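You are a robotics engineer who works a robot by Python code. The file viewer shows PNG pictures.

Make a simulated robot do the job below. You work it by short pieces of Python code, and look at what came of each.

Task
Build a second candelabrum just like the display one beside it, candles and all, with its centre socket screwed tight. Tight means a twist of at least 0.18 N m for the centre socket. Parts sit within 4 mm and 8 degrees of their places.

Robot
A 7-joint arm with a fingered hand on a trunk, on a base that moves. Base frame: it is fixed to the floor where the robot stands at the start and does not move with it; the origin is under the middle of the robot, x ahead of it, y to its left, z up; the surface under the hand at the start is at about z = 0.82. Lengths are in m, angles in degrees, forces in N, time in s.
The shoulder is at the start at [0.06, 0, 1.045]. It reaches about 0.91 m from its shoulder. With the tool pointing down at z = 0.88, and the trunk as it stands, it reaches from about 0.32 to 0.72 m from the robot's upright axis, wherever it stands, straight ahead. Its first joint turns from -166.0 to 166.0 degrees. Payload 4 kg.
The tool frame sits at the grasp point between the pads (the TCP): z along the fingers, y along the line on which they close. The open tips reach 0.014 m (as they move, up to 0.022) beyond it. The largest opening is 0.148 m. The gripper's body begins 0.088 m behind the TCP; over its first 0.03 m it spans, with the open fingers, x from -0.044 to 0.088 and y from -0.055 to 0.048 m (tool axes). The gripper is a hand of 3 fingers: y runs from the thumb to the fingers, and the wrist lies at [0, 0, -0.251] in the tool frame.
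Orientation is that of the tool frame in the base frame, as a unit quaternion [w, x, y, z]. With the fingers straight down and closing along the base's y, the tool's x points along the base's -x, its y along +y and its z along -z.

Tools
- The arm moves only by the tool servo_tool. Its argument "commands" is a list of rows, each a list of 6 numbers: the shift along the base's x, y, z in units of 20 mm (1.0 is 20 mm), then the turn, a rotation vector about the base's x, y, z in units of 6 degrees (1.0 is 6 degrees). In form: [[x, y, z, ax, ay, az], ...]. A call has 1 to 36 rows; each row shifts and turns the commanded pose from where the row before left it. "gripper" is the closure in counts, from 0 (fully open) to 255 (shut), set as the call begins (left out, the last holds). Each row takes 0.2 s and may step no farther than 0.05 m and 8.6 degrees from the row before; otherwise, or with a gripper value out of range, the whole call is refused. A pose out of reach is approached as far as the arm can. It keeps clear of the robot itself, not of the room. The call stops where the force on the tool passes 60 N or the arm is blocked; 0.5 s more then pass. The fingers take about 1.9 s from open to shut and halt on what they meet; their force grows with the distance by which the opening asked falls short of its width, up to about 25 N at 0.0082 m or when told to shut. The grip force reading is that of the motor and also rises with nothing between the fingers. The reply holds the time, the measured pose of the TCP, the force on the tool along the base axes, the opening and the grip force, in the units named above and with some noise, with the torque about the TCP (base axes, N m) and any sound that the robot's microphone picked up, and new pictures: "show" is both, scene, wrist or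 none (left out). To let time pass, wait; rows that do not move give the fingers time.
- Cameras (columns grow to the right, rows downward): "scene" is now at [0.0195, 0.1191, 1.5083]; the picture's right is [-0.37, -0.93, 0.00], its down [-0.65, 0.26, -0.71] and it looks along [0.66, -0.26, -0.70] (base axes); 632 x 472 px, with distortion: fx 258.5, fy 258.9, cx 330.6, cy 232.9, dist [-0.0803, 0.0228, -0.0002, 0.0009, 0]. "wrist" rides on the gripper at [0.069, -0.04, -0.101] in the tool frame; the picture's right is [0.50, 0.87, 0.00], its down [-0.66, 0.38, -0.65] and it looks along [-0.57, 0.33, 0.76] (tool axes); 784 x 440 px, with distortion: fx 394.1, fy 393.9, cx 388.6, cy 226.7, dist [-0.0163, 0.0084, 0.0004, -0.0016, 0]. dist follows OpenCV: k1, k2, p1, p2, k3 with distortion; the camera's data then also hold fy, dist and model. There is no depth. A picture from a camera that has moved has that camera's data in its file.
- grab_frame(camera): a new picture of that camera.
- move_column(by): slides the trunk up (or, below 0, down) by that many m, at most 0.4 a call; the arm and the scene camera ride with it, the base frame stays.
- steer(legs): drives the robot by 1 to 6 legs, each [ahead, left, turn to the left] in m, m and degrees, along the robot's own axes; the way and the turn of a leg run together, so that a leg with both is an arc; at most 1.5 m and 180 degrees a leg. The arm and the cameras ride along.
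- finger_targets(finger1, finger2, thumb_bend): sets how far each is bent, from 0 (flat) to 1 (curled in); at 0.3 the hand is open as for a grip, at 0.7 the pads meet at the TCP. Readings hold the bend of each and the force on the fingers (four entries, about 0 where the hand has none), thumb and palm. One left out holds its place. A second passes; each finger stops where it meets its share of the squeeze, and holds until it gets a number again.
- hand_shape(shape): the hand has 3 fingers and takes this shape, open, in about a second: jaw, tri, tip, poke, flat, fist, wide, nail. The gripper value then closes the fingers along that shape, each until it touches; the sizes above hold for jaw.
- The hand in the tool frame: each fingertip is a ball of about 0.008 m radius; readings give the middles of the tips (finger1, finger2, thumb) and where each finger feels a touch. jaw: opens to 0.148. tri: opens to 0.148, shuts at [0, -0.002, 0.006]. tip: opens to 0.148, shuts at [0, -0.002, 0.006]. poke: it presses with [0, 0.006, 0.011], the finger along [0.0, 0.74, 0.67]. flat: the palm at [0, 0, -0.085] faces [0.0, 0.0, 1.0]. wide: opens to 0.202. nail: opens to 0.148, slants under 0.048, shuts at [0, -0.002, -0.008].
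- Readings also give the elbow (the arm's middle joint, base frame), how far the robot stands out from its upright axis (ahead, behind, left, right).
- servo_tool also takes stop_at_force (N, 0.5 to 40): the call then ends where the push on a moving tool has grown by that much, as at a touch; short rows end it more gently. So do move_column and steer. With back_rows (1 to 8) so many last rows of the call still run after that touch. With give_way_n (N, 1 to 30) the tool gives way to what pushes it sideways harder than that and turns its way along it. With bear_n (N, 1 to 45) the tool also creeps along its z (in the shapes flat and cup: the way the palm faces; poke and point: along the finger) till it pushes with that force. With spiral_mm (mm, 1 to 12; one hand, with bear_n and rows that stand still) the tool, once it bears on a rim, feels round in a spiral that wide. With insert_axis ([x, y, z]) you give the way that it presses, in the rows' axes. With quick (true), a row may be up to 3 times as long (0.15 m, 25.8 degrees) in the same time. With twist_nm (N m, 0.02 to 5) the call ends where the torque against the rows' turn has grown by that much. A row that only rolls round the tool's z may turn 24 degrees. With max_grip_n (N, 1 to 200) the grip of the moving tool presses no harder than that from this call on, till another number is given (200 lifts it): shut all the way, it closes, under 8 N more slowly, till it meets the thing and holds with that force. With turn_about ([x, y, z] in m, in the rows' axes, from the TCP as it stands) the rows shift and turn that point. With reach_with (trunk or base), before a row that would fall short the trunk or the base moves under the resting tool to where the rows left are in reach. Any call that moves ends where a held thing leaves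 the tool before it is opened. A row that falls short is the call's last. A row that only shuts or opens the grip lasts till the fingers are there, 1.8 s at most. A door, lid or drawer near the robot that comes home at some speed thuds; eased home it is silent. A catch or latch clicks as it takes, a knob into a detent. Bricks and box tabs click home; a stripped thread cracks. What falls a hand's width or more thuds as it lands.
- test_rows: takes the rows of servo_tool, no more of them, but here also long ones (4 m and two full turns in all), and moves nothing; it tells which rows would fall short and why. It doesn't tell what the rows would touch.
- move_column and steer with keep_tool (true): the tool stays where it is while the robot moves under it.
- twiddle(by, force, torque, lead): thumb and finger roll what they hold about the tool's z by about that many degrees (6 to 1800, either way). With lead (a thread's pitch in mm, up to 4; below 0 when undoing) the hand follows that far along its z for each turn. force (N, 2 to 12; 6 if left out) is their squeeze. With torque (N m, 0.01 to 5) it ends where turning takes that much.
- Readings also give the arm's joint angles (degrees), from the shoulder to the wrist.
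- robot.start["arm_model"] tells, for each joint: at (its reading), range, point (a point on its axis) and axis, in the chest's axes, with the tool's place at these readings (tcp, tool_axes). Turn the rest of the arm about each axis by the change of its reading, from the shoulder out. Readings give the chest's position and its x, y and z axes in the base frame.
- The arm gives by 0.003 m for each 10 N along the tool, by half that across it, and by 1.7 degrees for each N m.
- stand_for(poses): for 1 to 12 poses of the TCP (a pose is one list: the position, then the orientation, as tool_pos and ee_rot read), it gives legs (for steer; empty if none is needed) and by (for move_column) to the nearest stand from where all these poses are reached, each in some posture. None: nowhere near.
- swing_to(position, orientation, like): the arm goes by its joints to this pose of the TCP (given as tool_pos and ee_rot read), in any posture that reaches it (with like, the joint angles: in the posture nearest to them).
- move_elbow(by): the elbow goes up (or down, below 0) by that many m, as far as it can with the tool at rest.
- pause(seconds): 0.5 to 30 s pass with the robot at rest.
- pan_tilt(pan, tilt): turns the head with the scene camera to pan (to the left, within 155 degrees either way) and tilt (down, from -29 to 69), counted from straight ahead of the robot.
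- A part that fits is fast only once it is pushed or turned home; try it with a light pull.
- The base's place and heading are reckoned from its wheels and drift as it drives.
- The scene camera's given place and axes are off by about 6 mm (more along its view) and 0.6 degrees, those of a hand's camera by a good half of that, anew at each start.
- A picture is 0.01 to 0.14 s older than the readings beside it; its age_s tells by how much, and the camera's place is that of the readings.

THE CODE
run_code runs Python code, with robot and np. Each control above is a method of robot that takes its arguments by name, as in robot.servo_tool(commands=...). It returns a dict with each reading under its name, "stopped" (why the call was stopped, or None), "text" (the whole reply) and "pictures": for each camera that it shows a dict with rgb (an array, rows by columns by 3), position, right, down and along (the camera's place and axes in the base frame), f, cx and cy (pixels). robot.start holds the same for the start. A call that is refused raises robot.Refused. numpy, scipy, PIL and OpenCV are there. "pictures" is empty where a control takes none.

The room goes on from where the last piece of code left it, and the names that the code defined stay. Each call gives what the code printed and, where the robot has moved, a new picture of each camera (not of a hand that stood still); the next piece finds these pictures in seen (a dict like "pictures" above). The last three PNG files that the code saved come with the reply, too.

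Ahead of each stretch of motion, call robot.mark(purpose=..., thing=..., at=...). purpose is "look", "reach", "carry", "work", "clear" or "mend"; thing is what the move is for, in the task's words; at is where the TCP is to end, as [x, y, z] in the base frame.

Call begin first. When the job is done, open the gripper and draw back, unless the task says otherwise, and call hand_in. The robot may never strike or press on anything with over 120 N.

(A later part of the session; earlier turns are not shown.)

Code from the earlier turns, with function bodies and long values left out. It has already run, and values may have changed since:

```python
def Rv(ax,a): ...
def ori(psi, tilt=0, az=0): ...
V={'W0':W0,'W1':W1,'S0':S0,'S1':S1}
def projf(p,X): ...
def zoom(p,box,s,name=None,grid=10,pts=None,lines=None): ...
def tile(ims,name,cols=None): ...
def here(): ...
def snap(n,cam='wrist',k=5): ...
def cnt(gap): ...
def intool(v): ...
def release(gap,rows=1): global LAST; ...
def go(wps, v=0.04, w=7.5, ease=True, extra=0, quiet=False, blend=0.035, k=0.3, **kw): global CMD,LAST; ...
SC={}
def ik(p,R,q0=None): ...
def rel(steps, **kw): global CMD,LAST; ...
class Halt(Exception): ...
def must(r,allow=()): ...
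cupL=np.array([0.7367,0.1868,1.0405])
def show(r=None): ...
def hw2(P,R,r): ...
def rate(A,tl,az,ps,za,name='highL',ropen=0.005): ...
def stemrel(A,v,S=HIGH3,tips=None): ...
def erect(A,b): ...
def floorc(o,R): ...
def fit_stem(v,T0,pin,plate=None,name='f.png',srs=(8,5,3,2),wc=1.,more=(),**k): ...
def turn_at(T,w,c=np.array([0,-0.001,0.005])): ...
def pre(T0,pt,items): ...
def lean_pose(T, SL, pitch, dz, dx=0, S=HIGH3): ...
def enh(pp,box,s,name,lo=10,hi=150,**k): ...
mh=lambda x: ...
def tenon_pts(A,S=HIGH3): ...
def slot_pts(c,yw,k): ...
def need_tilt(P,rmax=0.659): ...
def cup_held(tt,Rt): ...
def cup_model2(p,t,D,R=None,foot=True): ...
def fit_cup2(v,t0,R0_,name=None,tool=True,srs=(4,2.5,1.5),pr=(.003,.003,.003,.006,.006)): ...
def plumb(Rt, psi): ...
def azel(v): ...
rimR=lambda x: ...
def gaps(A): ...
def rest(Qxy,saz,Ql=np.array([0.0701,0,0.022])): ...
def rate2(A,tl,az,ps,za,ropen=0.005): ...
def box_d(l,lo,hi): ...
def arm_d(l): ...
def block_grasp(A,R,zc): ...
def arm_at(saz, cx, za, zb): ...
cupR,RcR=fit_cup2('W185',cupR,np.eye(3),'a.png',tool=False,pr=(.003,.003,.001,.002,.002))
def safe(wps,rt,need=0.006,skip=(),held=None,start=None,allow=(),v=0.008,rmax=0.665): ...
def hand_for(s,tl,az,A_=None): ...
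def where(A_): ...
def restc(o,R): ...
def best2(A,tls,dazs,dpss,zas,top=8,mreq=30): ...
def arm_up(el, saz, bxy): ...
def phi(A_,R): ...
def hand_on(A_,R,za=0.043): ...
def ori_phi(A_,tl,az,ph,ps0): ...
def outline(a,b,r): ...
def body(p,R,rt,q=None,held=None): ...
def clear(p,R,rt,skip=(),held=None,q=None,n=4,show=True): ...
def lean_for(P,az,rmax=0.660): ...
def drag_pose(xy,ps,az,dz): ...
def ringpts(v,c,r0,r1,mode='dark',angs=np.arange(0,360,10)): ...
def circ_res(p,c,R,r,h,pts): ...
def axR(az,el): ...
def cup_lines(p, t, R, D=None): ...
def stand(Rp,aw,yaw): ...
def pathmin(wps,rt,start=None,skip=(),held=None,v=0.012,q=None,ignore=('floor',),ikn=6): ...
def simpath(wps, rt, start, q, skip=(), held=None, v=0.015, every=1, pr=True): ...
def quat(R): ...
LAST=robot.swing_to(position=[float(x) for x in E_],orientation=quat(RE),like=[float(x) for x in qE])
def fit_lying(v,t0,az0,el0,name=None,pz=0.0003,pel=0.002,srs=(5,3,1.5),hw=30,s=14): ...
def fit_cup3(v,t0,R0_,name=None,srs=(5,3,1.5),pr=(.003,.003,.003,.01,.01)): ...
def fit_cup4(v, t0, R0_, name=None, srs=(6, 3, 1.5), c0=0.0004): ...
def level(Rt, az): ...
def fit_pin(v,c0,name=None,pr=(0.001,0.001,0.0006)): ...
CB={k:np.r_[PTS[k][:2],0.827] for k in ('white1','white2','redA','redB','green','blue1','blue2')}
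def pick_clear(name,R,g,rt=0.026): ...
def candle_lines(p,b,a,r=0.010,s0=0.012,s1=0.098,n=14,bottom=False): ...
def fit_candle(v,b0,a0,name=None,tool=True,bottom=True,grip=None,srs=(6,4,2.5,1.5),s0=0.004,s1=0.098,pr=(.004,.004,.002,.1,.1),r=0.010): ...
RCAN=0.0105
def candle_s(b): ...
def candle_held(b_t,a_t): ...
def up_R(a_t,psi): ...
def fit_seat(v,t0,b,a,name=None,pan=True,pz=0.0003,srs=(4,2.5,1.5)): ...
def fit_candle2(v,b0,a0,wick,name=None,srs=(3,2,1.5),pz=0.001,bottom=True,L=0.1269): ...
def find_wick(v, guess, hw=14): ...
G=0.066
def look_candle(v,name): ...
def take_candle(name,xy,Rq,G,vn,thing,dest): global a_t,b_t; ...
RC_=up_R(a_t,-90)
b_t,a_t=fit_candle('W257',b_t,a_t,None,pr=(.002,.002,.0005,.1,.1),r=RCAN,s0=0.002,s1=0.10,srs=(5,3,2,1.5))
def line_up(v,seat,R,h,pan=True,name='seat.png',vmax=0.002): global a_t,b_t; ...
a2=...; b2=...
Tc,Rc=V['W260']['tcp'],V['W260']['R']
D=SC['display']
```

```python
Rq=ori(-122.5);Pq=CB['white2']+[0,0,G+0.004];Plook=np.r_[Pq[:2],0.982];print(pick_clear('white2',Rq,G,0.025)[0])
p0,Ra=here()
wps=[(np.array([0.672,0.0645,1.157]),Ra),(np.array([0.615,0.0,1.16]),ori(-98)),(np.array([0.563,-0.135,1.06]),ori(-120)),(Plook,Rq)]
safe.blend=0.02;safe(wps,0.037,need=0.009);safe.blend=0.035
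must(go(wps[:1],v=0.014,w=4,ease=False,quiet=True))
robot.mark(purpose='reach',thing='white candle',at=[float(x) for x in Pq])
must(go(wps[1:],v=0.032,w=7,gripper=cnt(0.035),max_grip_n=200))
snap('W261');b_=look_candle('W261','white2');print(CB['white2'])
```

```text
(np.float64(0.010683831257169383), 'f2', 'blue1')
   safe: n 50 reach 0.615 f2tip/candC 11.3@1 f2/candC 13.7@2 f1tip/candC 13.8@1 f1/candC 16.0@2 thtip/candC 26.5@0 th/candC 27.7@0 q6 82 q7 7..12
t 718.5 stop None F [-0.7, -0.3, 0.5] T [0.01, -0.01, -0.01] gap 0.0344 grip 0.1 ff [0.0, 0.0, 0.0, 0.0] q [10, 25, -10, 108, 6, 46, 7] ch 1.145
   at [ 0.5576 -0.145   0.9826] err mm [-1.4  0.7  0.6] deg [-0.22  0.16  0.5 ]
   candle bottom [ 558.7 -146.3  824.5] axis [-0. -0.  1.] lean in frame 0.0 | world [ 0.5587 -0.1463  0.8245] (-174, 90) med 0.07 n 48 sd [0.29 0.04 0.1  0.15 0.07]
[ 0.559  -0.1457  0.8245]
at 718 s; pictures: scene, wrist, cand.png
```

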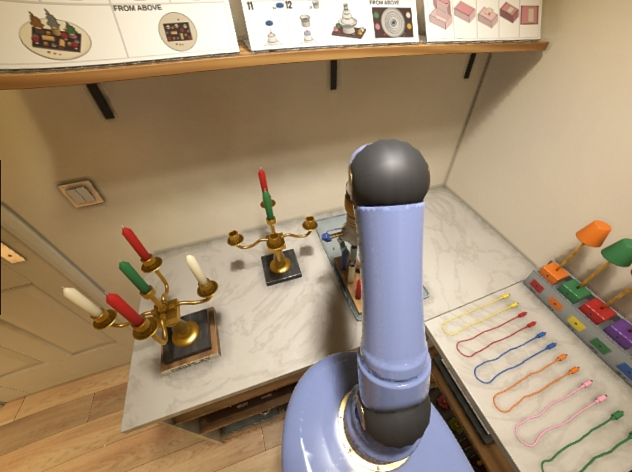

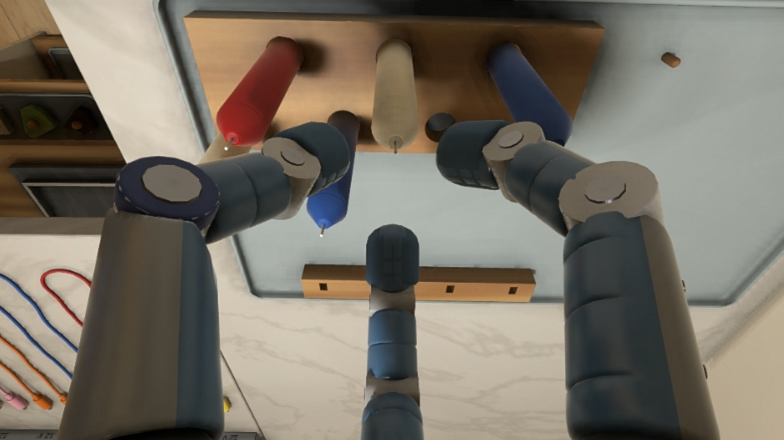

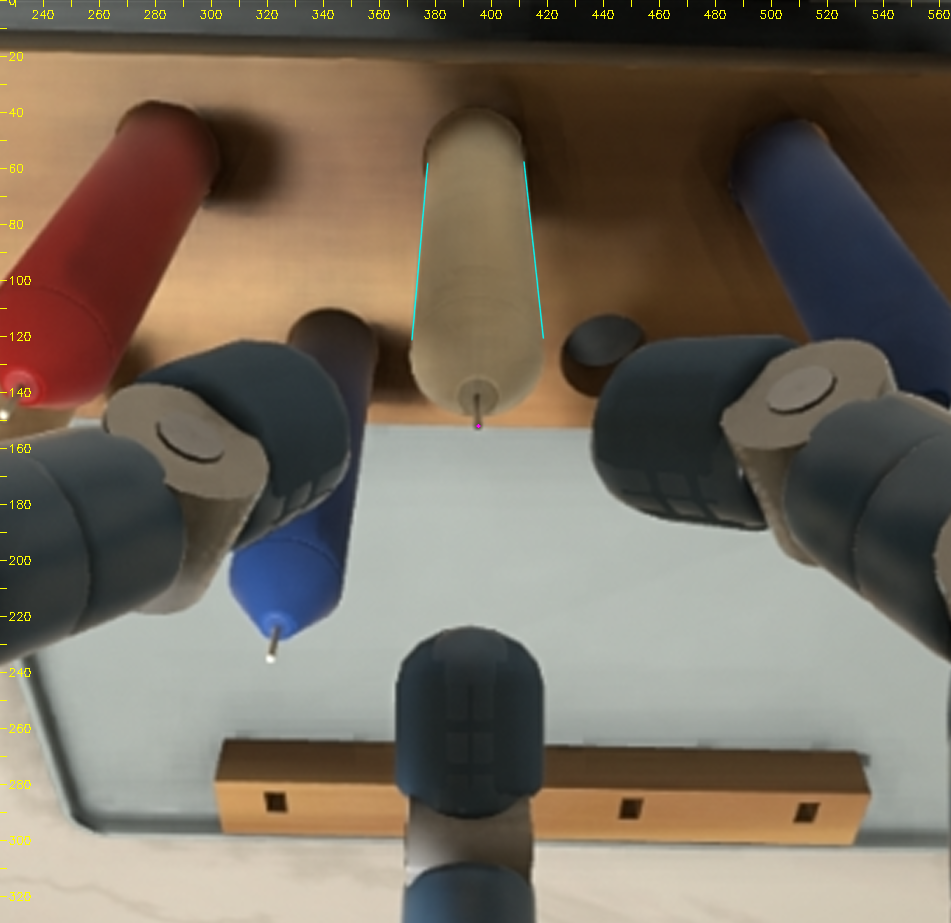

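```python
take_candle('white2',(0.5588,-0.1460),Rq,G,'W262','white candle',cupL+[0,0,G-0.013])
RL_=up_R(a_t,-110);PL_=cupL+[0,0,0.005]-RL_@b_t
wps=[(np.array([0.562,-0.135,1.06]),ori(-122)),(np.array([0.585,0.03,1.16]),ori(-118)),(np.array([0.655,0.175,1.165]),ori(-112)),(PL_+[-0.004,0,0.024],RL_),(PL_,RL_)]
hc=candle_held(b_t,a_t)
simpath(wps,0.016,here(),LAST['joint angles'],every=2,v=0.02,held=hc)
safe(wps,0.016,need=0.015,held=hc,allow=('cupL','low2','low4'))
```

```text
safe: n 11 reach 0.444 f2/blue1 10.5@10 th/redA 10.8@10 f1/blue2 12.0@10 f2tip/blue1 18.4@10 thtip/redA 25.5@5 f1tip/blue2 26.9@10 q6 44 q7 12..12
t 721.1 stop None F [1.1, -0.1, 0.0] T [0.01, -0.04, 0.0] gap 0.0344 grip 0.0 ff [0.1, 0.0, 0.0, 0.0] q [12, 36, -8, 110, 8, 33, 5] ch 1.1449
   at [ 0.5584 -0.1475  0.8943] err mm [-0.4 -1.5 -0.2] deg [-0.27  0.2  -0.06]
   candle bottom [ 558.9 -147.   824.5] axis [-0.001 -0.     1.   ] lean in frame 0.0 | world [ 0.5589 -0.147   0.8245] (-180, 90) med 0.09 n 48 sd [0.2  0.03 0.1  0.14 0.05]
off [0.5 0.5 0.2]
t 723.3 stop None F [0.5, 0.3, 0.6] T [-0.03, -0.02, 0.0] gap 0.0185 grip 6.3 ff [6.1, 5.2, 5.7, 0.0] q [12, 36, -8, 110, 8, 33, 5] ch 1.1449
   >> mean force: [0.05, 0.13, 0.03]
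   >> touch: [[0.0095, 0.0051, 0.0063], [-0.0091, 0.0046, 0.0054], [0.0002, -0.0101, 0.0053]]
   at [ 0.5583 -0.1472  0.8944] moved mm [-0.1  0.3  0.1] asked [0. 0. 0.]
t 723.3 None z 0.8941 F [0.5, 0.3, 0.6] gap 0.0185 grip 6.3 [6.1, 5.2, 0.0, 0.0, 5.7, 0.0] 
    tips [[13.9, 7.7, 6.0], [-13.7, 8.0, 5.3], [0.0, -16.4, 5.0]] 
    touch [[9.5, 5.1, 6.3], [-9.1, 4.6, 5.4], [0.2, -10.1, 5.3]]
t 725.5 stop None F [0.1, -0.1, 0.2] T [0.01, 0.02, -0.02] gap 0.0183 grip 6.1 ff [5.8, 4.9, 5.7, 0.1] q [11, 30, -9, 110, 7, 39, 6] ch 1.1449
   >> touch: [[0.009, 0.0036, 0.0064], [-0.0098, 0.0054, 0.0049], [-0.0008, -0.01, 0.0055]]
   at [ 0.5584 -0.1444  0.9398] err mm [-0.3  1.8 -0.4] deg [ 0.01 -0.29  0.01]
t 725.5 None z 0.939 F [0.1, -0.1, 0.2] gap 0.0183 grip 6.1 [5.8, 4.9, 0.0, 0.1, 5.7, 0.1] 
    tips [[13.9, 7.7, 6.0], [-13.7, 8.0, 5.3], [0.0, -16.4, 5.0]] 
    touch [[9.0, 3.6, 6.4], [-9.8, 5.4, 4.9], [-0.8, -10.0, 5.5]]
   candle bottom [-0.2  0.4 69.9] axis [-0.018  0.004 -1.   ] lean in frame 1.1 | world [ 0.559  -0.1448  0.8699] (-122, 89) med 0.09 n 43 sd [0.11 0.17 0.46 0.12 0.19]
0 [ 0.559 -0.143  0.959] r 0.439 [ 11  28 -10 110   7  42   7] f2/blue1 27 f2tip/blue1 32
2 [ 0.56  -0.14   0.998] r 0.447 [ 10  24 -10 108   6  48   9] held/blue1 40 held/blue2 45
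4 [ 0.561 -0.136  1.037] r 0.458 [  9  21 -11 105   5  54  10] held/blue1 55 held/blue2 55
6 [ 0.565 -0.116  1.07 ] r 0.467 [  7  18 -10 103   4  59  13] held/blue2 74 held/redA 80
8 [ 0.569 -0.084  1.091] r 0.473 [  4  16  -9 102   3  62  17] held/blue2 100 f1/cupR 108
10 [ 0.574 -0.05   1.111] r 0.481 [  0  15  -8 100   2  66  21] f1/cupN 95 f1/panN 98
12 [ 0.578 -0.017  1.131] r 0.492 [-3 14 -6 97  2 69 26] held/panN 73 f1/cupN 77
14 [0.584 0.017 1.151] r 0.507 [-6 14 -4 93  1 73 29] held/panN 48 held/cupN 53
16 [0.596 0.052 1.16 ] r 0.524 [-9 16 -3 88  1 75 33] held/cupN 22 held/panN 30
18 [0.613 0.088 1.162] r 0.544 [-12  20  -1  83   1  77  36] held/cupN 3 held/highN 24
20 [0.63  0.123 1.163] r 0.566 [-15  25   0  76   0  80  38] held/cupN 25 held/panN 34
22 [0.648 0.157 1.164] r 0.590 [-17  30   0  67   0  83  40] held/panN 59 held/cupN 60
24 [0.679 0.179 1.157] r 0.620 [-18  38   1  55  -1  87  40] held/cupL 58 f2/candC 65
26 [0.716 0.185 1.144] r 0.649 [-18  49   1  37  -1  94  39] held/cupL 29 held/low4 50
28 [0.737 0.188 1.115] r 0.659 [-18  57   1  27  -1  96  38] held/cupL 4 held/low4 18
   min clear 2.9 @18 end q [-18.  57.   1.  27.  -1.  96.  38.]
   safe: n 71 reach 0.662 held/cupN 2.8@45 held/cupL 4.2@70 held/low4 17.5@70 f2/blue1 21.4@0 held/highN 23.7@45 held/panN 26.1@43 q6 96 q7 12..40
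Traceback (most recent call last):
  File "code440", line 7, in <module>
    safe(wps,0.016,need=0.015,held=hc,allow=('cupL','low2','low4'))
    ~~~~^^^^^^^^^^^^^^^^^^^^^^^^^^^^^^^^^^^^^^^^^^^^^^^^^^^^^^^^^^^
  File "code329", line 14, in safe
    if bad or mx>rmax: raise Halt('too close: %s reach %.3f'%(bad[:3],mx))
                       ^^^^^^^^^^^^^^^^^^^^^^^^^^^^^^^^^^^^^^^^^^^^^^^^^^^
Halt: too close: [(('held', 'cupN'), np.float64(0.0027561255262856642))] reach 0.662
at 726 s; pictures: scene, wrist, cand.png
```

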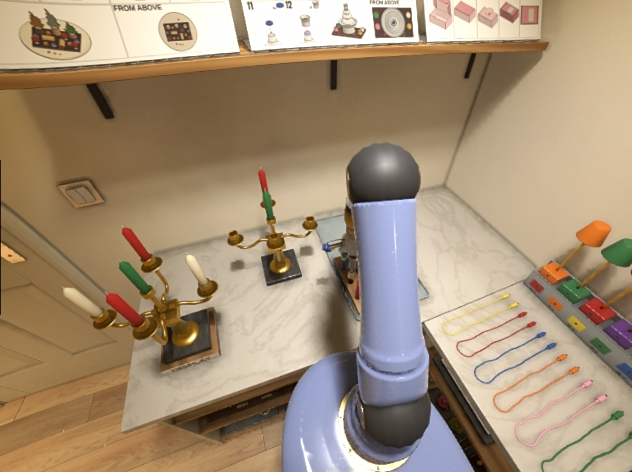

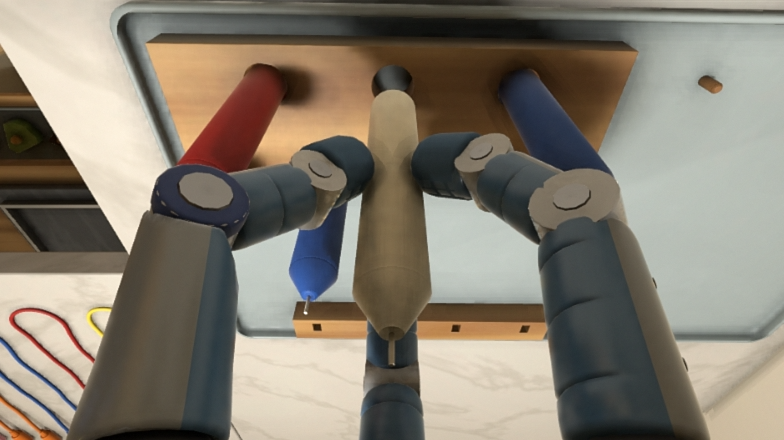

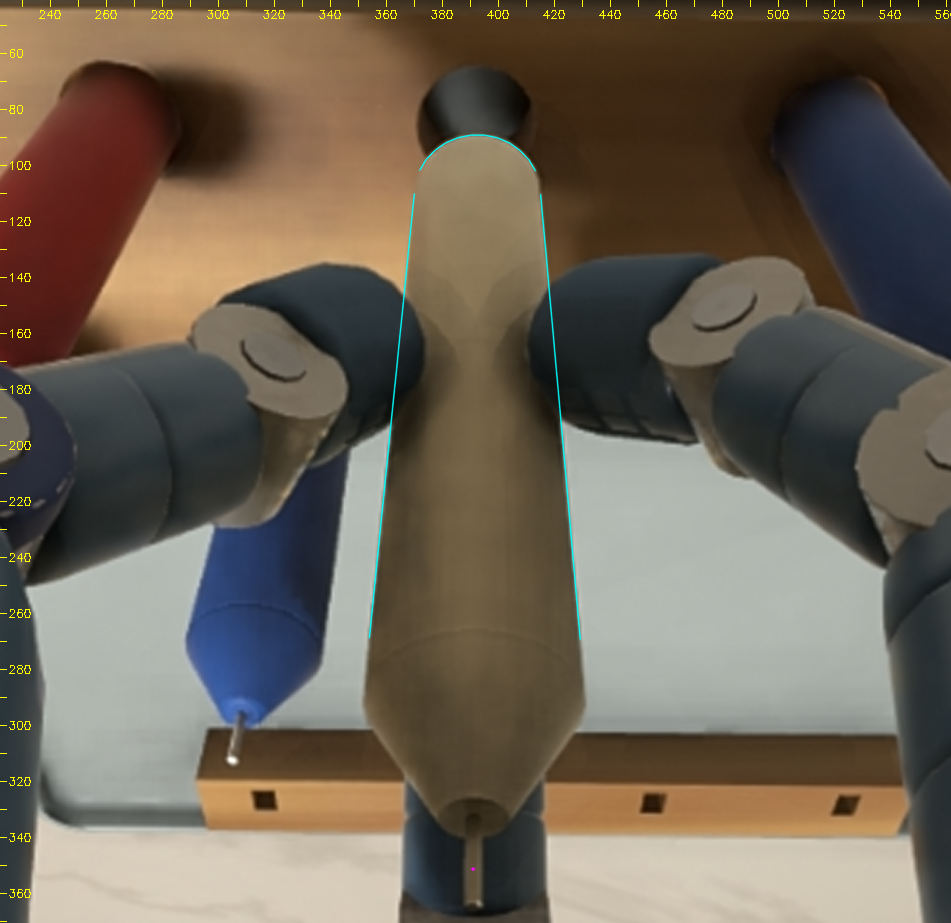

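```python
wps=[(np.array([0.562,-0.135,1.07]),ori(-122)),(np.array([0.58,0.02,1.19]),ori(-118)),(np.array([0.645,0.17,1.19]),ori(-112,1,15)),(PL_+[-0.004,0,0.022],Rv([0.26,-0.97,0],1.5)@RL_),(PL_,RL_)]
safe(wps,0.016,need=0.02,held=hc,allow=('cupL','low2','low4'))
must(go(wps[:4],v=0.03,w=6,quiet=True));must(go(wps[4:],v=0.006,w=1));show()
snap('W263',k=8)
b_t,a_t=fit_candle('W263',b_t,a_t,None,pr=(.002,.002,.0005,.1,.1),r=RCAN,s0=0.002,s1=0.10,srs=(5,3,2,1.5))
sL=fit_seat('W263',cupL,b_t,a_t,'seat.png',srs=(4,2.5,1.5))
```

```text
safe: n 76 reach 0.659 held/cupL 4.2@75 held/low4 17.5@75 f2/blue1 21.4@0 f2tip/blue1 26.1@0 f1/blue2 27.9@0 held/cupN 28.6@49 q6 96 q7 12..40
t 731.5 stop None F [0.2, 0.3, 0.4] T [0.02, -0.03, 0.05] gap 0.0174 grip 7.1 ff [6.7, 5.8, 4.7, 0.0] q [-17, 56, 1, 27, -1, 95, 38] ch 1.1449
   >> touch: [[0.0099, 0.0057, 0.0062], [-0.0098, 0.0055, 0.0059], [0.0014, -0.0101, 0.0047]]
   at [0.7357 0.1877 1.1165] err mm [-0.8 -0.7  1.1] deg [ 0.17 -0.14  0.12]
t 731.5 None z 1.1167 F [0.2, 0.3, 0.4] gap 0.0174 grip 7.1 [6.7, 5.8, 0.0, 0.1, 4.7, 0.0] 
    tips [[13.4, 7.7, 6.3], [-13.3, 8.1, 5.5], [0.0, -15.6, 4.8]] 
    touch [[9.9, 5.7, 6.2], [-9.8, 5.5, 5.9], [1.4, -10.1, 4.7]]
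   candle bottom [-1.2 -0.2 70. ] axis [ 0.05  -0.01  -0.999] lean in frame 2.9 | world [0.7352 0.1855 1.0465] (83, 86) med 0.16 n 38 sd [0.24 0.3  0.47 0.24 0.29]
   seat [0.736  0.1875 1.0405] shift [-0.7  0.7  0.   0.4 -0.5] med 0.28 | candle bottom - seat [-0.9 -2.   6. ]
at 731 s; pictures: scene, wrist, seat.png
```

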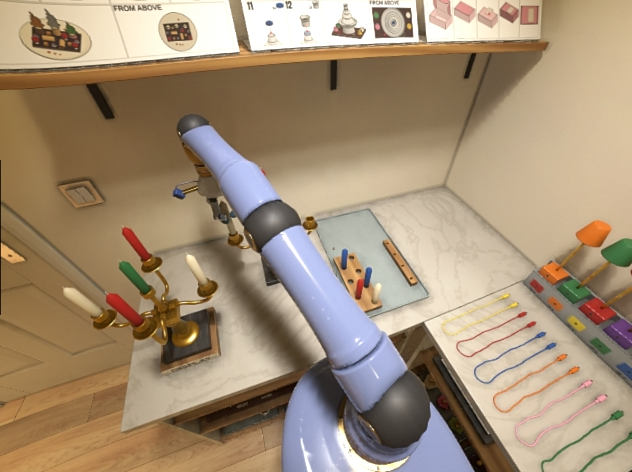

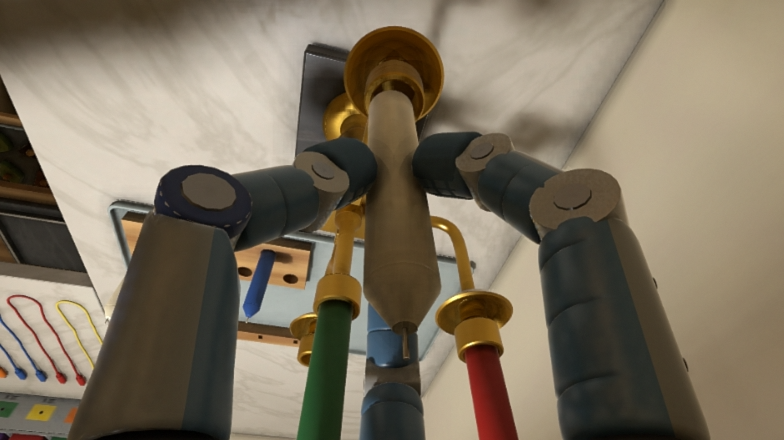

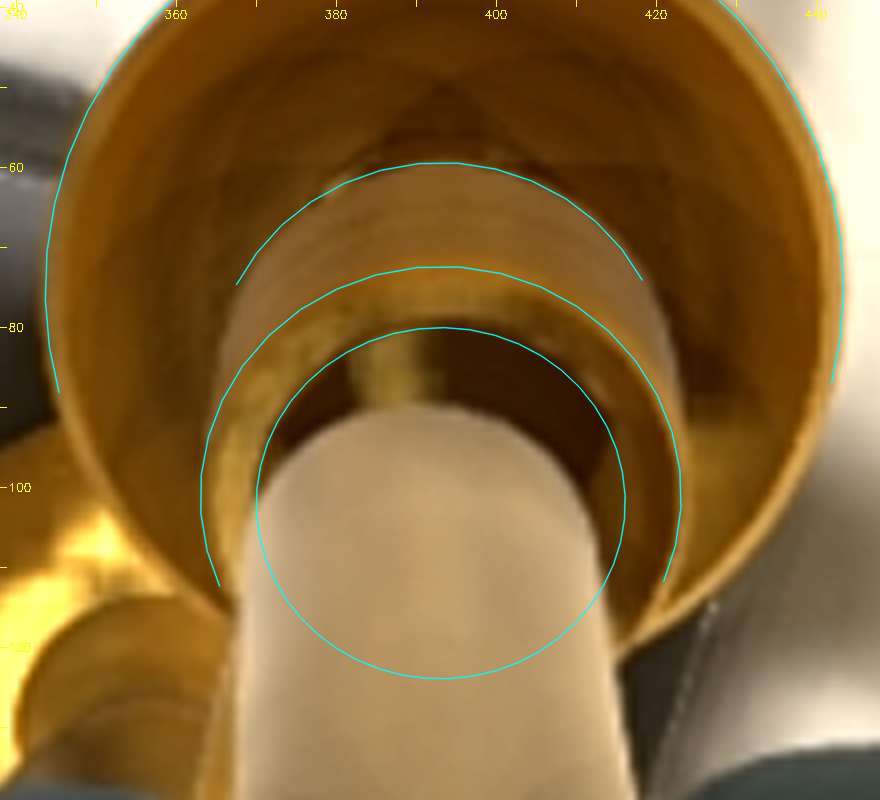

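```python
tile([zoom(intool(k),(370,320,430,380),7) for k in ('W262','W263')],'wicks.png')
b_,a_=fit_candle('W263',b_t,a_t,'cand.png',pr=(.002,.002,.0005,.1,.1),r=RCAN,s0=0.002,s1=0.10,srs=(8,5,3,2,1.5))
```

```text
candle bottom [-1.  -0.4 69.9] axis [-0.001  0.036 -0.999] lean in frame 2.1 | world [0.735  0.1858 1.0466] (5, 88) med 0.13 n 42 sd [0.11 0.17 0.47 0.13 0.19]
at 731 s; pictures: wicks.png, cand.png
```

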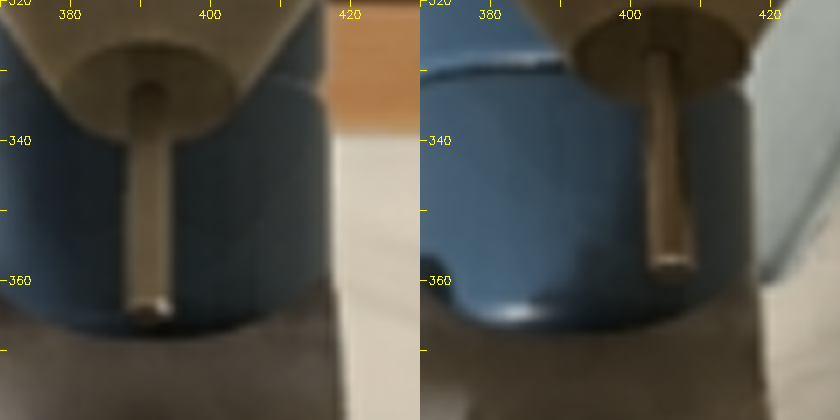

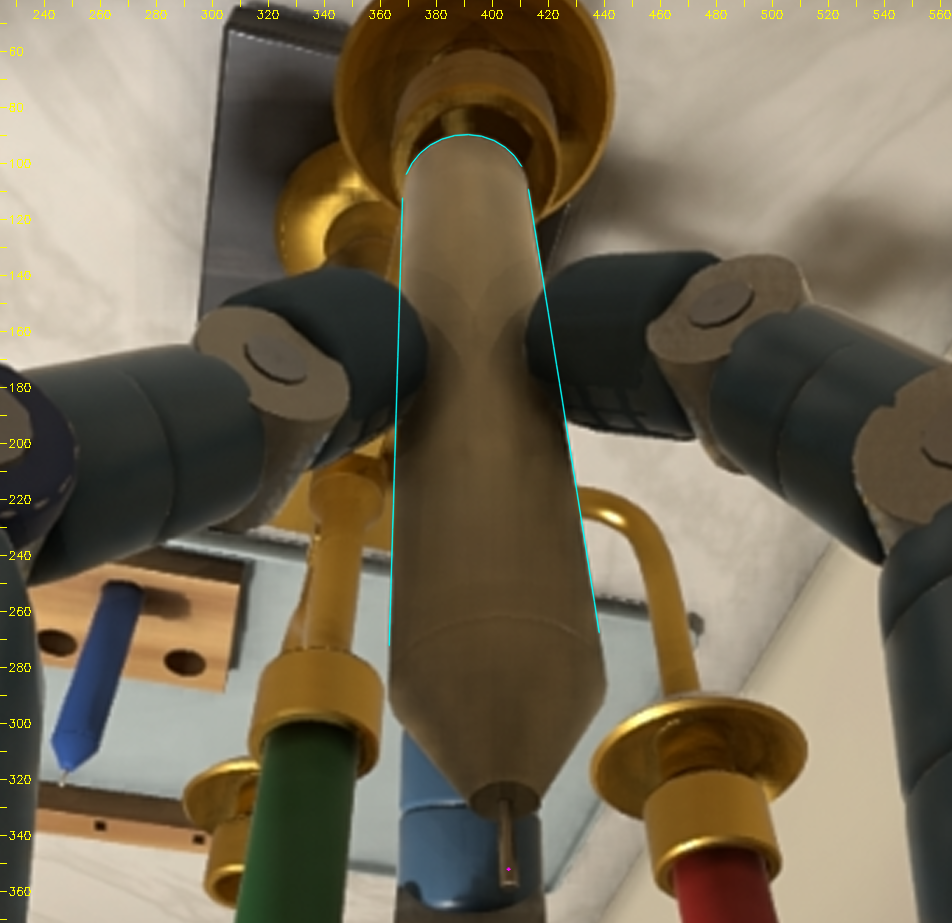

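```python
b_t,a_t=b_,a_;RL_=up_R(a_t,-110)
sL,e=line_up('W264',np.array([0.7363,0.1873,1.0405]),RL_,0.002)
```

```text
t 732.5 stop None F [0.4, -1.1, -0.7] T [0.01, 0.04, -0.02] gap 0.0174 grip 7.2 ff [6.7, 5.8, 4.7, 0.0] q [-18, 52, 0, 37, -1, 89, 38] ch 1.1449
   >> touch: [[0.01, 0.0046, 0.0054], [-0.0087, 0.0064, 0.0067], [0.0008, -0.0088, 0.0054]]
   at [0.7355 0.1896 1.1115] err mm [ 0.8  0.6 -0.9] deg [-0.04  0.21  0.1 ]
   candle bottom [-1.  -0.4 70.1] axis [-0.     0.035 -0.999] lean in frame 2.0 | world [0.7369 0.1878 1.0414] (20, 90) med 0.15 n 41 sd [0.13 0.18 0.47 0.14 0.2 ]
   seat [0.7371 0.1873 1.0405] shift [ 0.8 -0.   0.   0.2 -0.3] med 0.32 | candle bottom - seat [-0.2  0.5  0.9]
at 733 s; pictures: scene, wrist, seat.png
```

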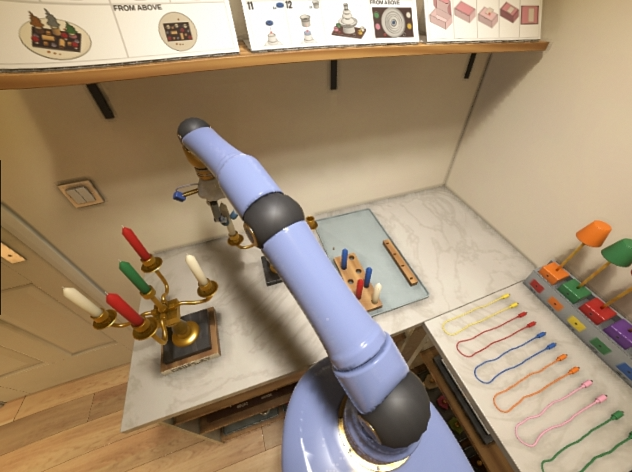

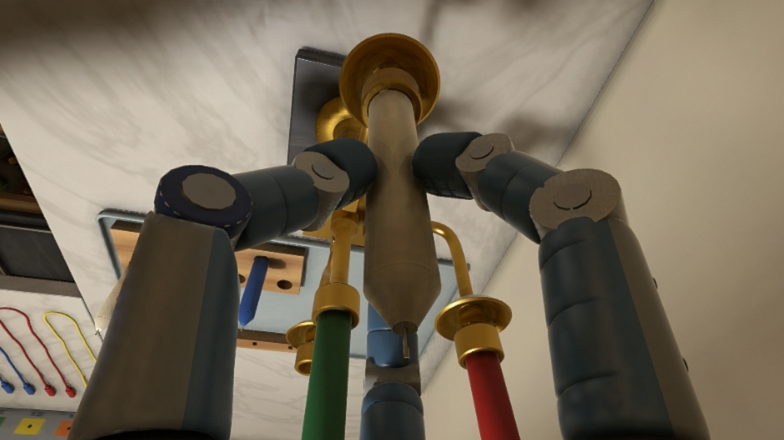

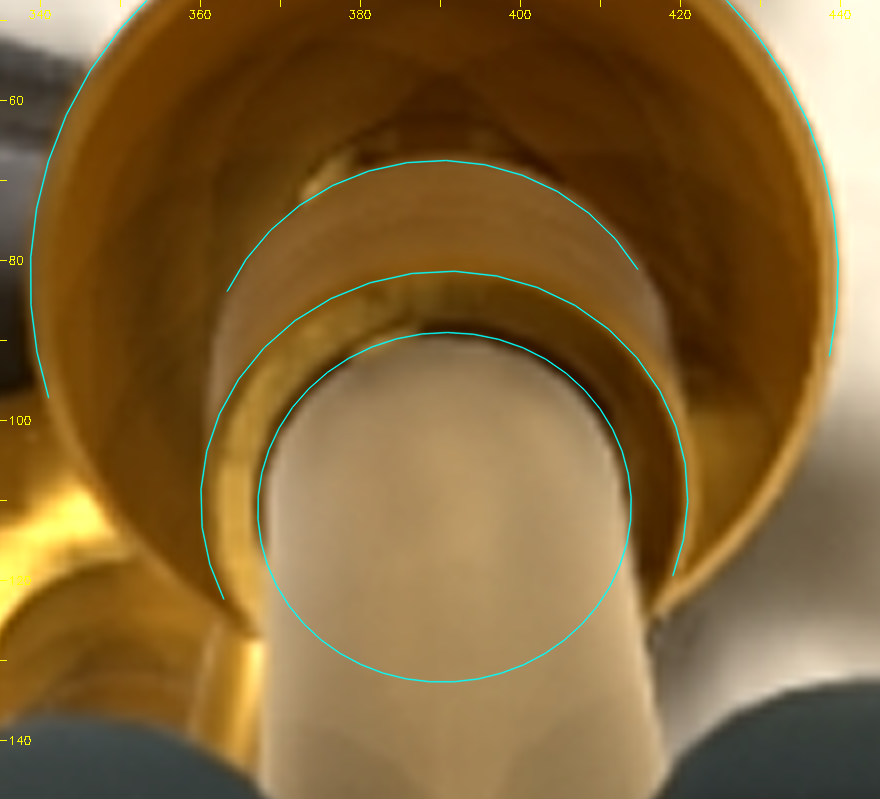

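```python
def push_in(v,seat,sh=(0,0),thing='white candle',key='candL',gap=0.058):
    global b_t,a_t
    st=([([sh[0],sh[1],0.0001],2)] if np.hypot(*sh)>0.0003 else [])+[([0,0,-0.004],3),([0,0,-0.0165],6)]
    rel(st,stop_at_force=2.6);show()
    snap(v,k=8);b2,a2=fit_candle(v,b_t,a_t,'cand.png',pr=(.001,.001,.0005,.1,.1),r=RCAN,s0=0.02,s1=0.10,srs=(8,4,2,1.5),bottom=False)
    Tc,Rc=V[v]['tcp'],V[v]['R'];depth=seat[2]-(Tc+Rc@b2)[2];print('depth mm %.1f'%(depth*1e3),'wick pred',projf(intool(v),(b2+0.1269*a2)[None]).round(1))
    return b2,a2,depth
b2,a2,dep=push_in('W265',cupL,(0.0002,-0.0002))
```

```text
t 735.2 stop stopped in row 9: the force on the tool changed by as much as was asked; the commanded pose now lies on the row's line, as far along as the tool got F [0.7, 0.2, 1.6] T [0.02, -0.01, 0.03] gap 0.0177 grip 7.4 ff [7.5, 6.6, 4.5, 0.1] q [-18, 51, 0, 41, -1, 85, 38] ch 1.1449
   >> touch: [[0.009, 0.006, 0.0061], [-0.0094, 0.0059, 0.0057], [0.0011, -0.009, 0.0052]]
   >> stopped in row 9: the force on the tool changed by as much as was asked; the commanded pose now lies on the row's line, as far along as the tool got
   at [0.7354 0.1886 1.093 ] moved mm [ -0.1  -1.  -18.4] asked [  0.    0.  -20.5]
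t 735.2 stopped in row 9: the force on the tool changed by as much as was asked; the commanded pose now lies on the row's line, as far along as the tool got z 1.093 F [0.7, 0.2, 1.6] gap 0.0177 grip 7.4 [7.5, 6.6, 0.0, 0.0, 4.5, 0.1] 
    tips [[13.4, 7.7, 6.3], [-13.7, 8.3, 5.1], [0.0, -15.6, 4.8]] 
    touch [[9.0, 6.0, 6.1], [-9.4, 5.9, 5.7], [1.1, -9.0, 5.2]]
   candle bottom [-2.3  0.4 70.1] axis [ 0.018  0.03  -0.999] lean in frame 2.0 | world [0.7371 0.1853 1.023 ] (81, 89) med 0.11 n 26 sd [0.19 0.27 0.5  0.3  0.42]
depth mm 17.5 wick pred [[408.6 359.4]]
at 735 s; pictures: scene, wrist, cand.png
```

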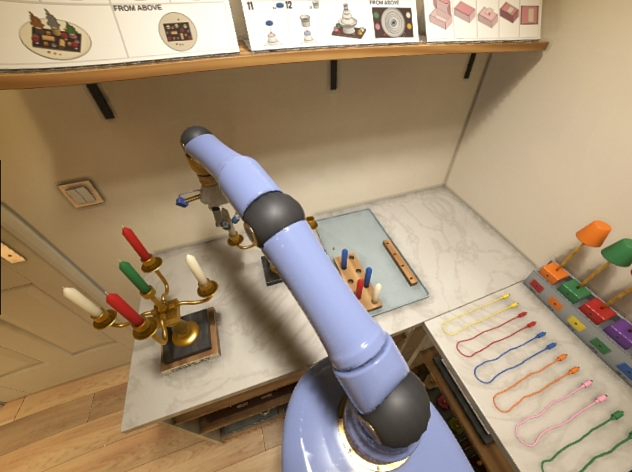

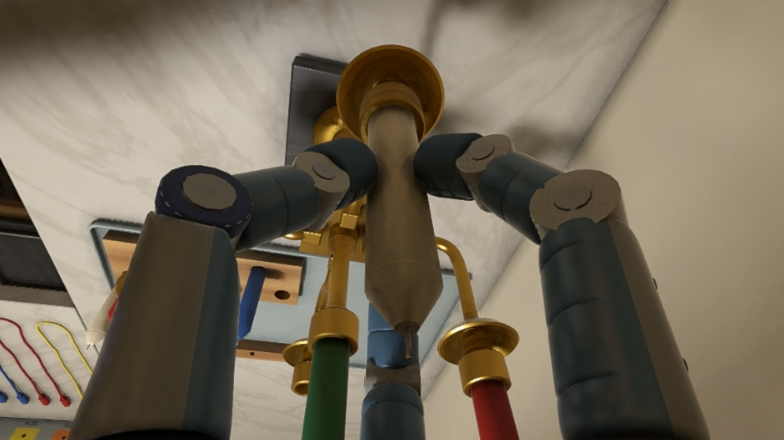

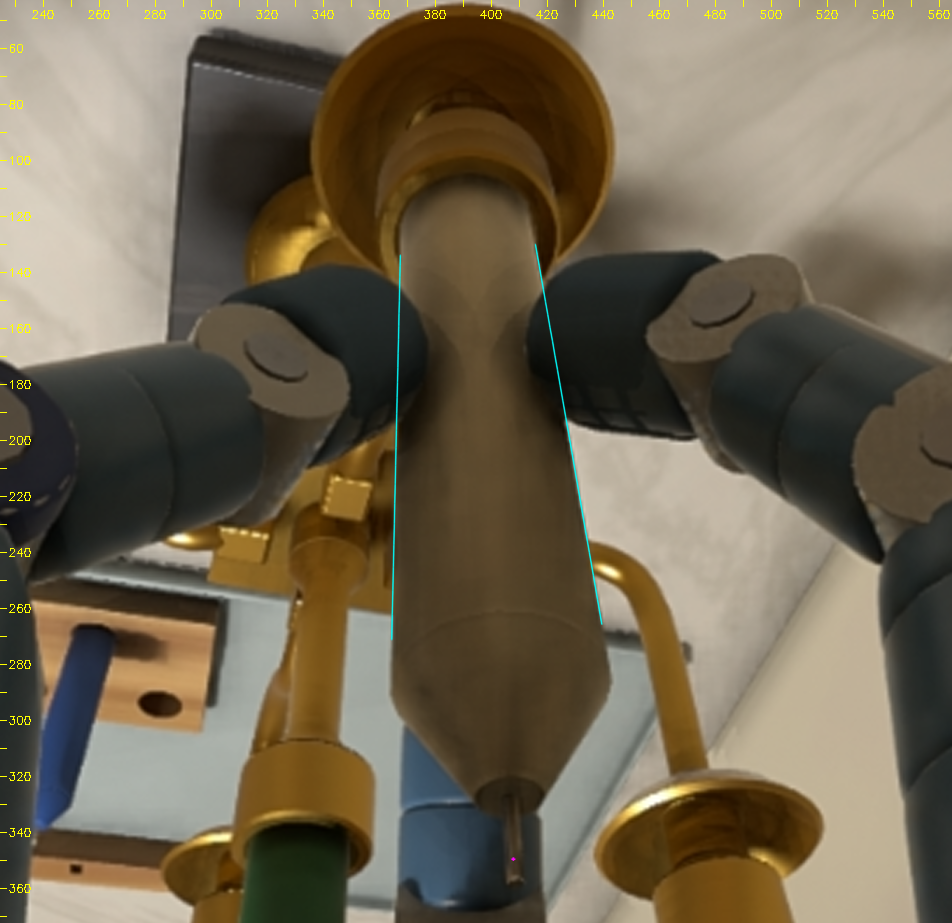

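```python
def let_go(v,b2,a2,key,thing,at):
    robot.mark(purpose='clear',thing=thing,at=[float(x) for x in at])
    release(0.058,2);snap(v,k=8)
    b3,a3=fit_candle(v,b2,a2,None,pr=(.003,.003,.0005,.1,.1),r=RCAN,s0=0.02,s1=0.10,srs=(12,7,3,1.5),bottom=False)
    Tc,Rc=V[v]['tcp'],V[v]['R'];SC[key]=candle_held(Tc+Rc@b3,Rc@a3)
    if (Rc@a3)[2]<np.cos(np.radians(5)): raise Halt('candle leans')
p0,Ra=here();X1=p0+0.05*np.array([np.cos(np.radians(160)),np.sin(np.radians(160)),0])+[0,0,0.028]
let_go('W266',b2,a2,'candL','white candle',X1)
Rq=ori(-62.5);Pq=CB['white1']+[0,0,G+0.004];Plook=np.r_[Pq[:2],0.982];print(pick_clear('white1',Rq,G,0.025)[0])
wps=[(X1,Ra),(np.array([0.60,0.15,1.165]),ori(-105)),(np.array([0.52,-0.03,1.14]),ori(-85)),(np.array([0.462,-0.178,1.05]),ori(-65)),(Plook,Rq)]
safe.blend=0.02;safe(wps,0.037,need=0.009);safe.blend=0.035
simpath(wps[1:],0.037,wps[0],LAST['joint angles'],every=3,v=0.02)
```

```text
released: gap 0.0574 F [0.0, 0.0, -0.4]
   candle bottom [-2.2  0.4 70.1] axis [ 0.026  0.022 -0.999] lean in frame 1.9 | world [0.7362 0.1855 1.0225] (93, 88) med 0.09 n 47 sd [0.13 0.18 0.5  0.26 0.36]
(np.float64(0.011250864088463363), 'f1', 'redA')
   safe: n 77 reach 0.639 f2tip/candL 12.0@1 f1tip/candL 13.2@2 f2/candL 14.3@2 f1/candL 15.2@2 thtip/candL 25.2@0 th/candL 26.3@0 q6 84 q7 -58..40
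0 [0.673 0.196 1.129] r 0.603 [-20  37   1  62  -2  80  41] f1/candL 26 f1tip/candL 28
3 [0.627 0.167 1.152] r 0.567 [-18  26   2  75  -1  78  37] cam/display 59 f1/candL 60
6 [0.589 0.124 1.161] r 0.530 [-14  17   2  87  -1  76  28] f2tip/cupN 62 f2/cupN 65
9 [0.565 0.07  1.154] r 0.496 [-9 12  0 96  0 72 16] f1tip/cupN 63 f1/cupN 66
12 [0.541 0.016 1.146] r 0.467 [ -4   7  -2 103   0  70   2] f1/cupN 75 f1tip/cupN 75
15 [ 0.518 -0.037  1.134] r 0.443 [  1   4  -5 109   0  67 -12] f1/cupN 106 f1tip/cupN 112
18 [ 0.498 -0.086  1.106] r 0.419 [  5   4  -9 115   1  62 -27] f1/panN 139 f1/cupN 142
21 [ 0.479 -0.134  1.077] r 0.402 [ 10   6 -12 118   1  56 -42] f2tip/redA 109 f2tip/blue1 113
24 [ 0.463 -0.176  1.04 ] r 0.389 [ 16  10 -14 121   3  50 -57] f1tip/redA 75 thtip/white1 76
27 [ 0.458 -0.186  0.982] r 0.373 [ 19  16 -13 124   6  40 -64] f1tip/redA 30 f1/redA 32
   min clear 25.9 @0 end q [ 19.  16. -13. 124.   6.  40. -64.]
at 737 s; pictures: scene, wrist
```

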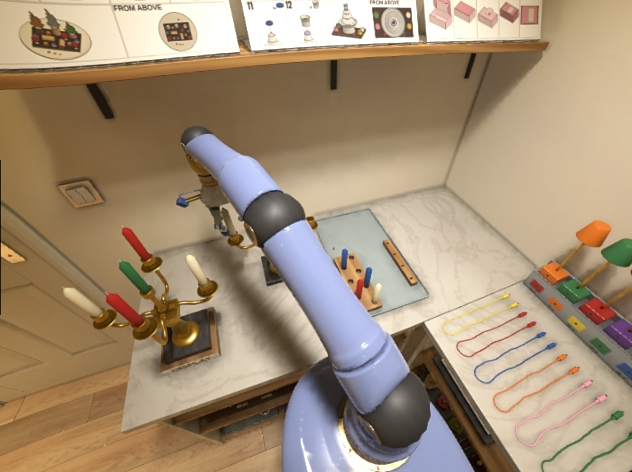

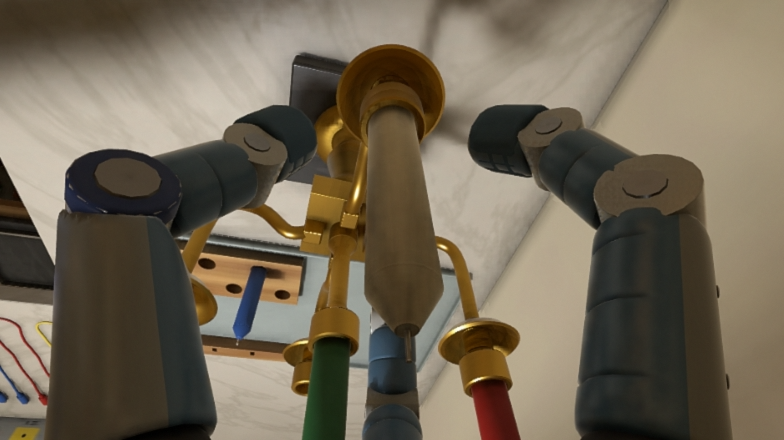

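```python
safe(wps[1:],0.037,need=0.018,start=wps[0])
must(go(wps[:1],v=0.014,w=4,ease=False,quiet=True))
robot.mark(purpose='reach',thing='white candle',at=[float(x) for x in Pq])
must(go(wps[1:],v=0.032,w=7,gripper=cnt(0.035),max_grip_n=200))
snap('W267');b_=look_candle('W267','white1');print(CB['white1'])
```

```text
safe: n 70 reach 0.611 f1/candL 24.9@0 f1tip/candL 25.7@0 f1tip/redA 30.1@69 f1/redA 31.6@69 f2tip/white1 32.4@69 f1tip/white1 32.4@69 q6 80 q7 -58..41
t 742.7 stop None F [0.1, -0.6, 0.0] T [-0.01, -0.02, 0.02] gap 0.0342 grip 0.0 ff [0.1, 0.0, 0.0, 0.0] q [19, 16, -13, 124, 6, 39, -64] ch 1.145
   at [ 0.4582 -0.1871  0.9807] err mm [-0.2 -1.6 -1.3] deg [ 0.15 -0.    0.08]
   candle bottom [ 458.4 -185.6  824.5] axis [0. 0. 1.] lean in frame 0.0 | world [ 0.4584 -0.1856  0.8245] (3, 90) med 0.07 n 48 sd [0.15 0.25 0.1  0.1  0.13]
[ 0.4583 -0.1856  0.8245]
at 743 s; pictures: scene, wrist, cand.png
```

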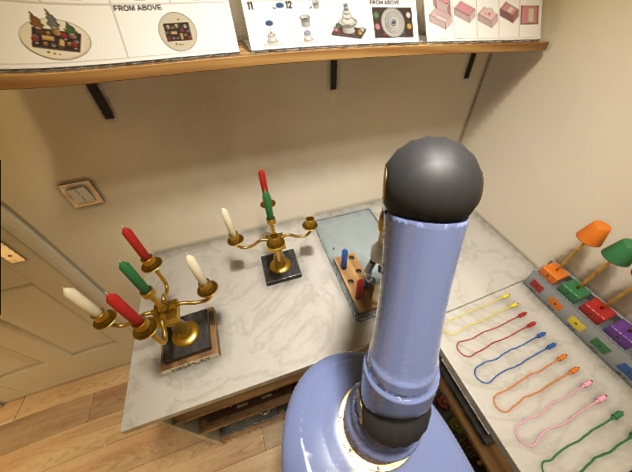

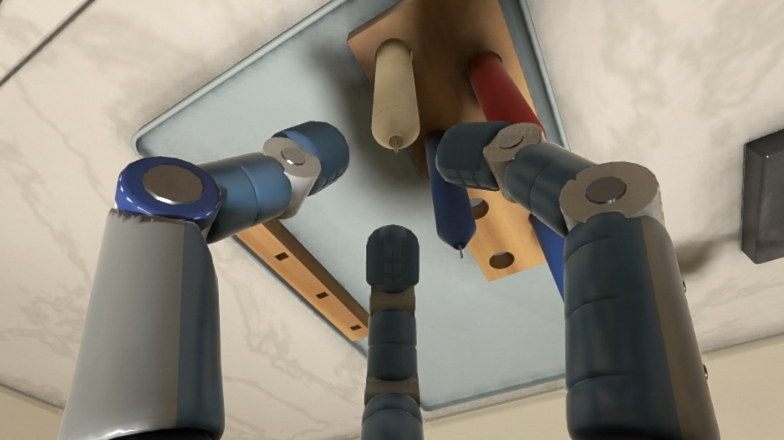

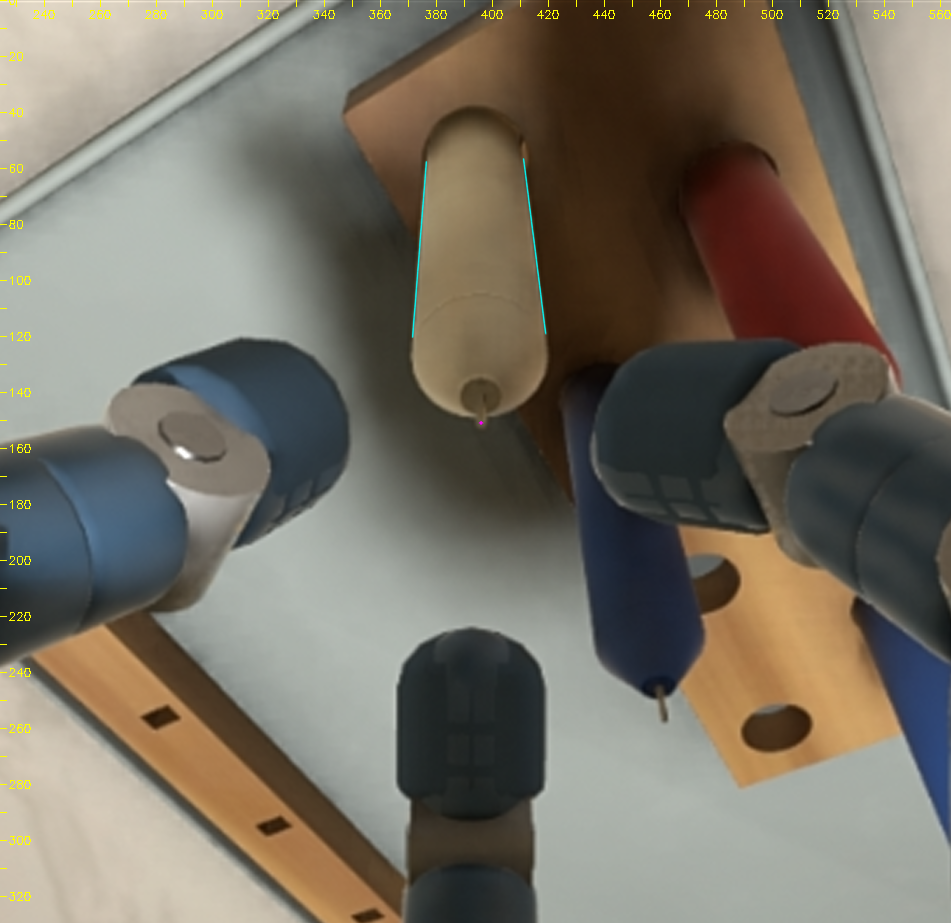

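```python
take_candle('white1',(0.4584,-0.1856),Rq,G,'W268','white candle',cupR+[0,0,G-0.013])
RR_=up_R(a_t,-30);PR_=cupR+[0,0,0.005]-RR_@b_t
wps=[(np.array([0.468,-0.18,1.06]),ori(-60)),(np.array([0.62,-0.115,1.14]),ori(-40)),(PR_+[-0.004,-0.003,0.024],RR_),(PR_,RR_)]
hc=candle_held(b_t,a_t)
safe(wps,0.016,need=0.018,held=hc,allow=('cupR','low2','low4'))
must(go(wps[:3],v=0.03,w=6,quiet=True));must(go(wps[3:],v=0.006,w=1));show()
snap('W269',k=8)
b_t,a_t=fit_candle('W269',b_t,a_t,'cand.png',pr=(.002,.002,.0005,.1,.1),r=RCAN,s0=0.002,s1=0.10,srs=(10,6,3,2,1.5))
sR=fit_seat('W269',cupR,b_t,a_t,'seat.png',srs=(4,2.5,1.5))
```

```text
safe: n 11 reach 0.371 f1/redA 11.2@10 f2/blue1 11.3@10 f1tip/redA 19.1@10 f2tip/blue1 26.3@10 palm/redA 29.8@10 palm/blue1 35.3@10 q6 38 q7 -59..-58
t 745.1 stop None F [0.3, 1.1, -0.6] T [-0.02, 0.05, 0.03] gap 0.0342 grip 0.0 ff [0.0, 0.0, 0.0, 0.0] q [22, 28, -9, 126, 10, 25, -68] ch 1.1449
   at [ 0.4592 -0.1842  0.8946] err mm [0.8 1.4 0.1] deg [ 0.18 -0.15  0.09]
   candle bottom [ 459.5 -184.8  824.5] axis [-0.    -0.001  1.   ] lean in frame 0.0 | world [ 0.4595 -0.1848  0.8245] (-94, 90) med 0.13 n 47 sd [0.11 0.17 0.1  0.09 0.12]
off [ 0.3 -0.7 -0.1]
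t 747.1 stop None F [0.0, 0.5, 0.1] T [-0.03, 0.03, 0.04] gap 0.0169 grip 7.3 ff [5.7, 6.0, 6.1, 0.1] q [22, 28, -9, 126, 10, 25, -68] ch 1.1449
   >> mean force: [0.18, 0.12, -0.03]
   >> touch: [[0.0074, 0.0061, 0.0056], [-0.009, 0.0049, 0.0053], [-0.0003, -0.0089, 0.0056]]
   at [ 0.4591 -0.1842  0.8948] moved mm [-0.1 -0.   0.3] asked [0. 0. 0.]
t 747.1 None z 0.8949 F [0.0, 0.5, 0.1] gap 0.0169 grip 7.3 [5.7, 6.0, 0.0, 0.0, 6.1, 0.1] 
    tips [[13.6, 7.8, 4.9], [-14.8, 7.9, 5.8], [-0.1, -15.1, 6.1]] 
    touch [[7.4, 6.1, 5.6], [-9.0, 4.9, 5.3], [-0.3, -8.9, 5.6]]
t 749.2 stop None F [0.1, -0.2, -0.8] T [0.01, 0.01, 0.02] gap 0.0169 grip 6.9 ff [5.4, 6.5, 6.3, 0.1] q [20, 21, -11, 126, 8, 32, -65] ch 1.1449
   >> touch: [[0.0087, 0.0062, 0.0053], [-0.0101, 0.0042, 0.0051], [0.0004, -0.0094, 0.0061]]
   at [ 0.4596 -0.1837  0.941 ] err mm [0.7 1.7 0.6] deg [ 0.09 -0.19  0.02]
t 749.2 None z 0.9416 F [0.1, -0.2, -0.8] gap 0.0169 grip 6.9 [5.4, 6.5, 0.0, 0.0, 6.3, 0.1] 
    tips [[13.6, 7.8, 4.9], [-15.2, 8.4, 4.9], [-0.1, -15.1, 6.1]] 
    touch [[8.7, 6.2, 5.3], [-10.1, 4.2, 5.1], [0.4, -9.4, 6.1]]
   candle bottom [-0.6  1.  70.2] axis [-0.024  0.009 -1.   ] lean in frame 1.5 | world [ 0.461  -0.1836  0.8708] (-51, 89) med 0.08 n 40 sd [0.11 0.18 0.47 0.12 0.2 ]
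   safe: n 53 reach 0.604 held/cupR 4.2@52 held/low2 17.7@52 f1/redA 20.5@0 f1tip/redA 24.7@0 f2/blue1 25.2@0 held/redA 29.0@6 q6 80 q7 -65..-58
t 754.2 stop None F [-0.6, 0.1, -0.6] T [-0.02, -0.02, -0.01] gap 0.0168 grip 6.7 ff [5.3, 6.7, 6.2, 0.0] q [5, 37, 0, 63, 0, 77, -65] ch 1.1449
   >> touch: [[0.0081, 0.0058, 0.0064], [-0.0092, 0.0052, 0.0049], [0.0001, -0.0091, 0.0058]]
   at [ 0.7096 -0.0558  1.116 ] err mm [0.3 1.  0.2] deg [-0.17 -0.17 -0.07]
t 754.2 None z 1.1166 F [-0.6, 0.1, -0.6] gap 0.0168 grip 6.7 [5.3, 6.7, 0.0, 0.0, 6.2, 0.0] 
    tips [[13.9, 7.7, 6.1], [-15.2, 8.4, 4.9], [0.9, -15.2, 5.1]] 
    touch [[8.1, 5.8, 6.4], [-9.2, 5.2, 4.9], [0.1, -9.1, 5.8]]
   candle bottom [-2.1  0.7 70.3] axis [ 0.017  0.019 -1.   ] lean in frame 1.5 | world [ 0.7138 -0.0568  1.0459] (136, 87) med 0.13 n 41 sd [0.13 0.19 0.47 0.14 0.2 ]
   seat [ 0.712  -0.0557  1.0406] shift [-0.1  0.8  0.1  0.6  1.1] med 0.13 | candle bottom - seat [ 1.7 -1.2  5.2]
at 754 s; pictures: scene, wrist, cand.png, seat.png
```

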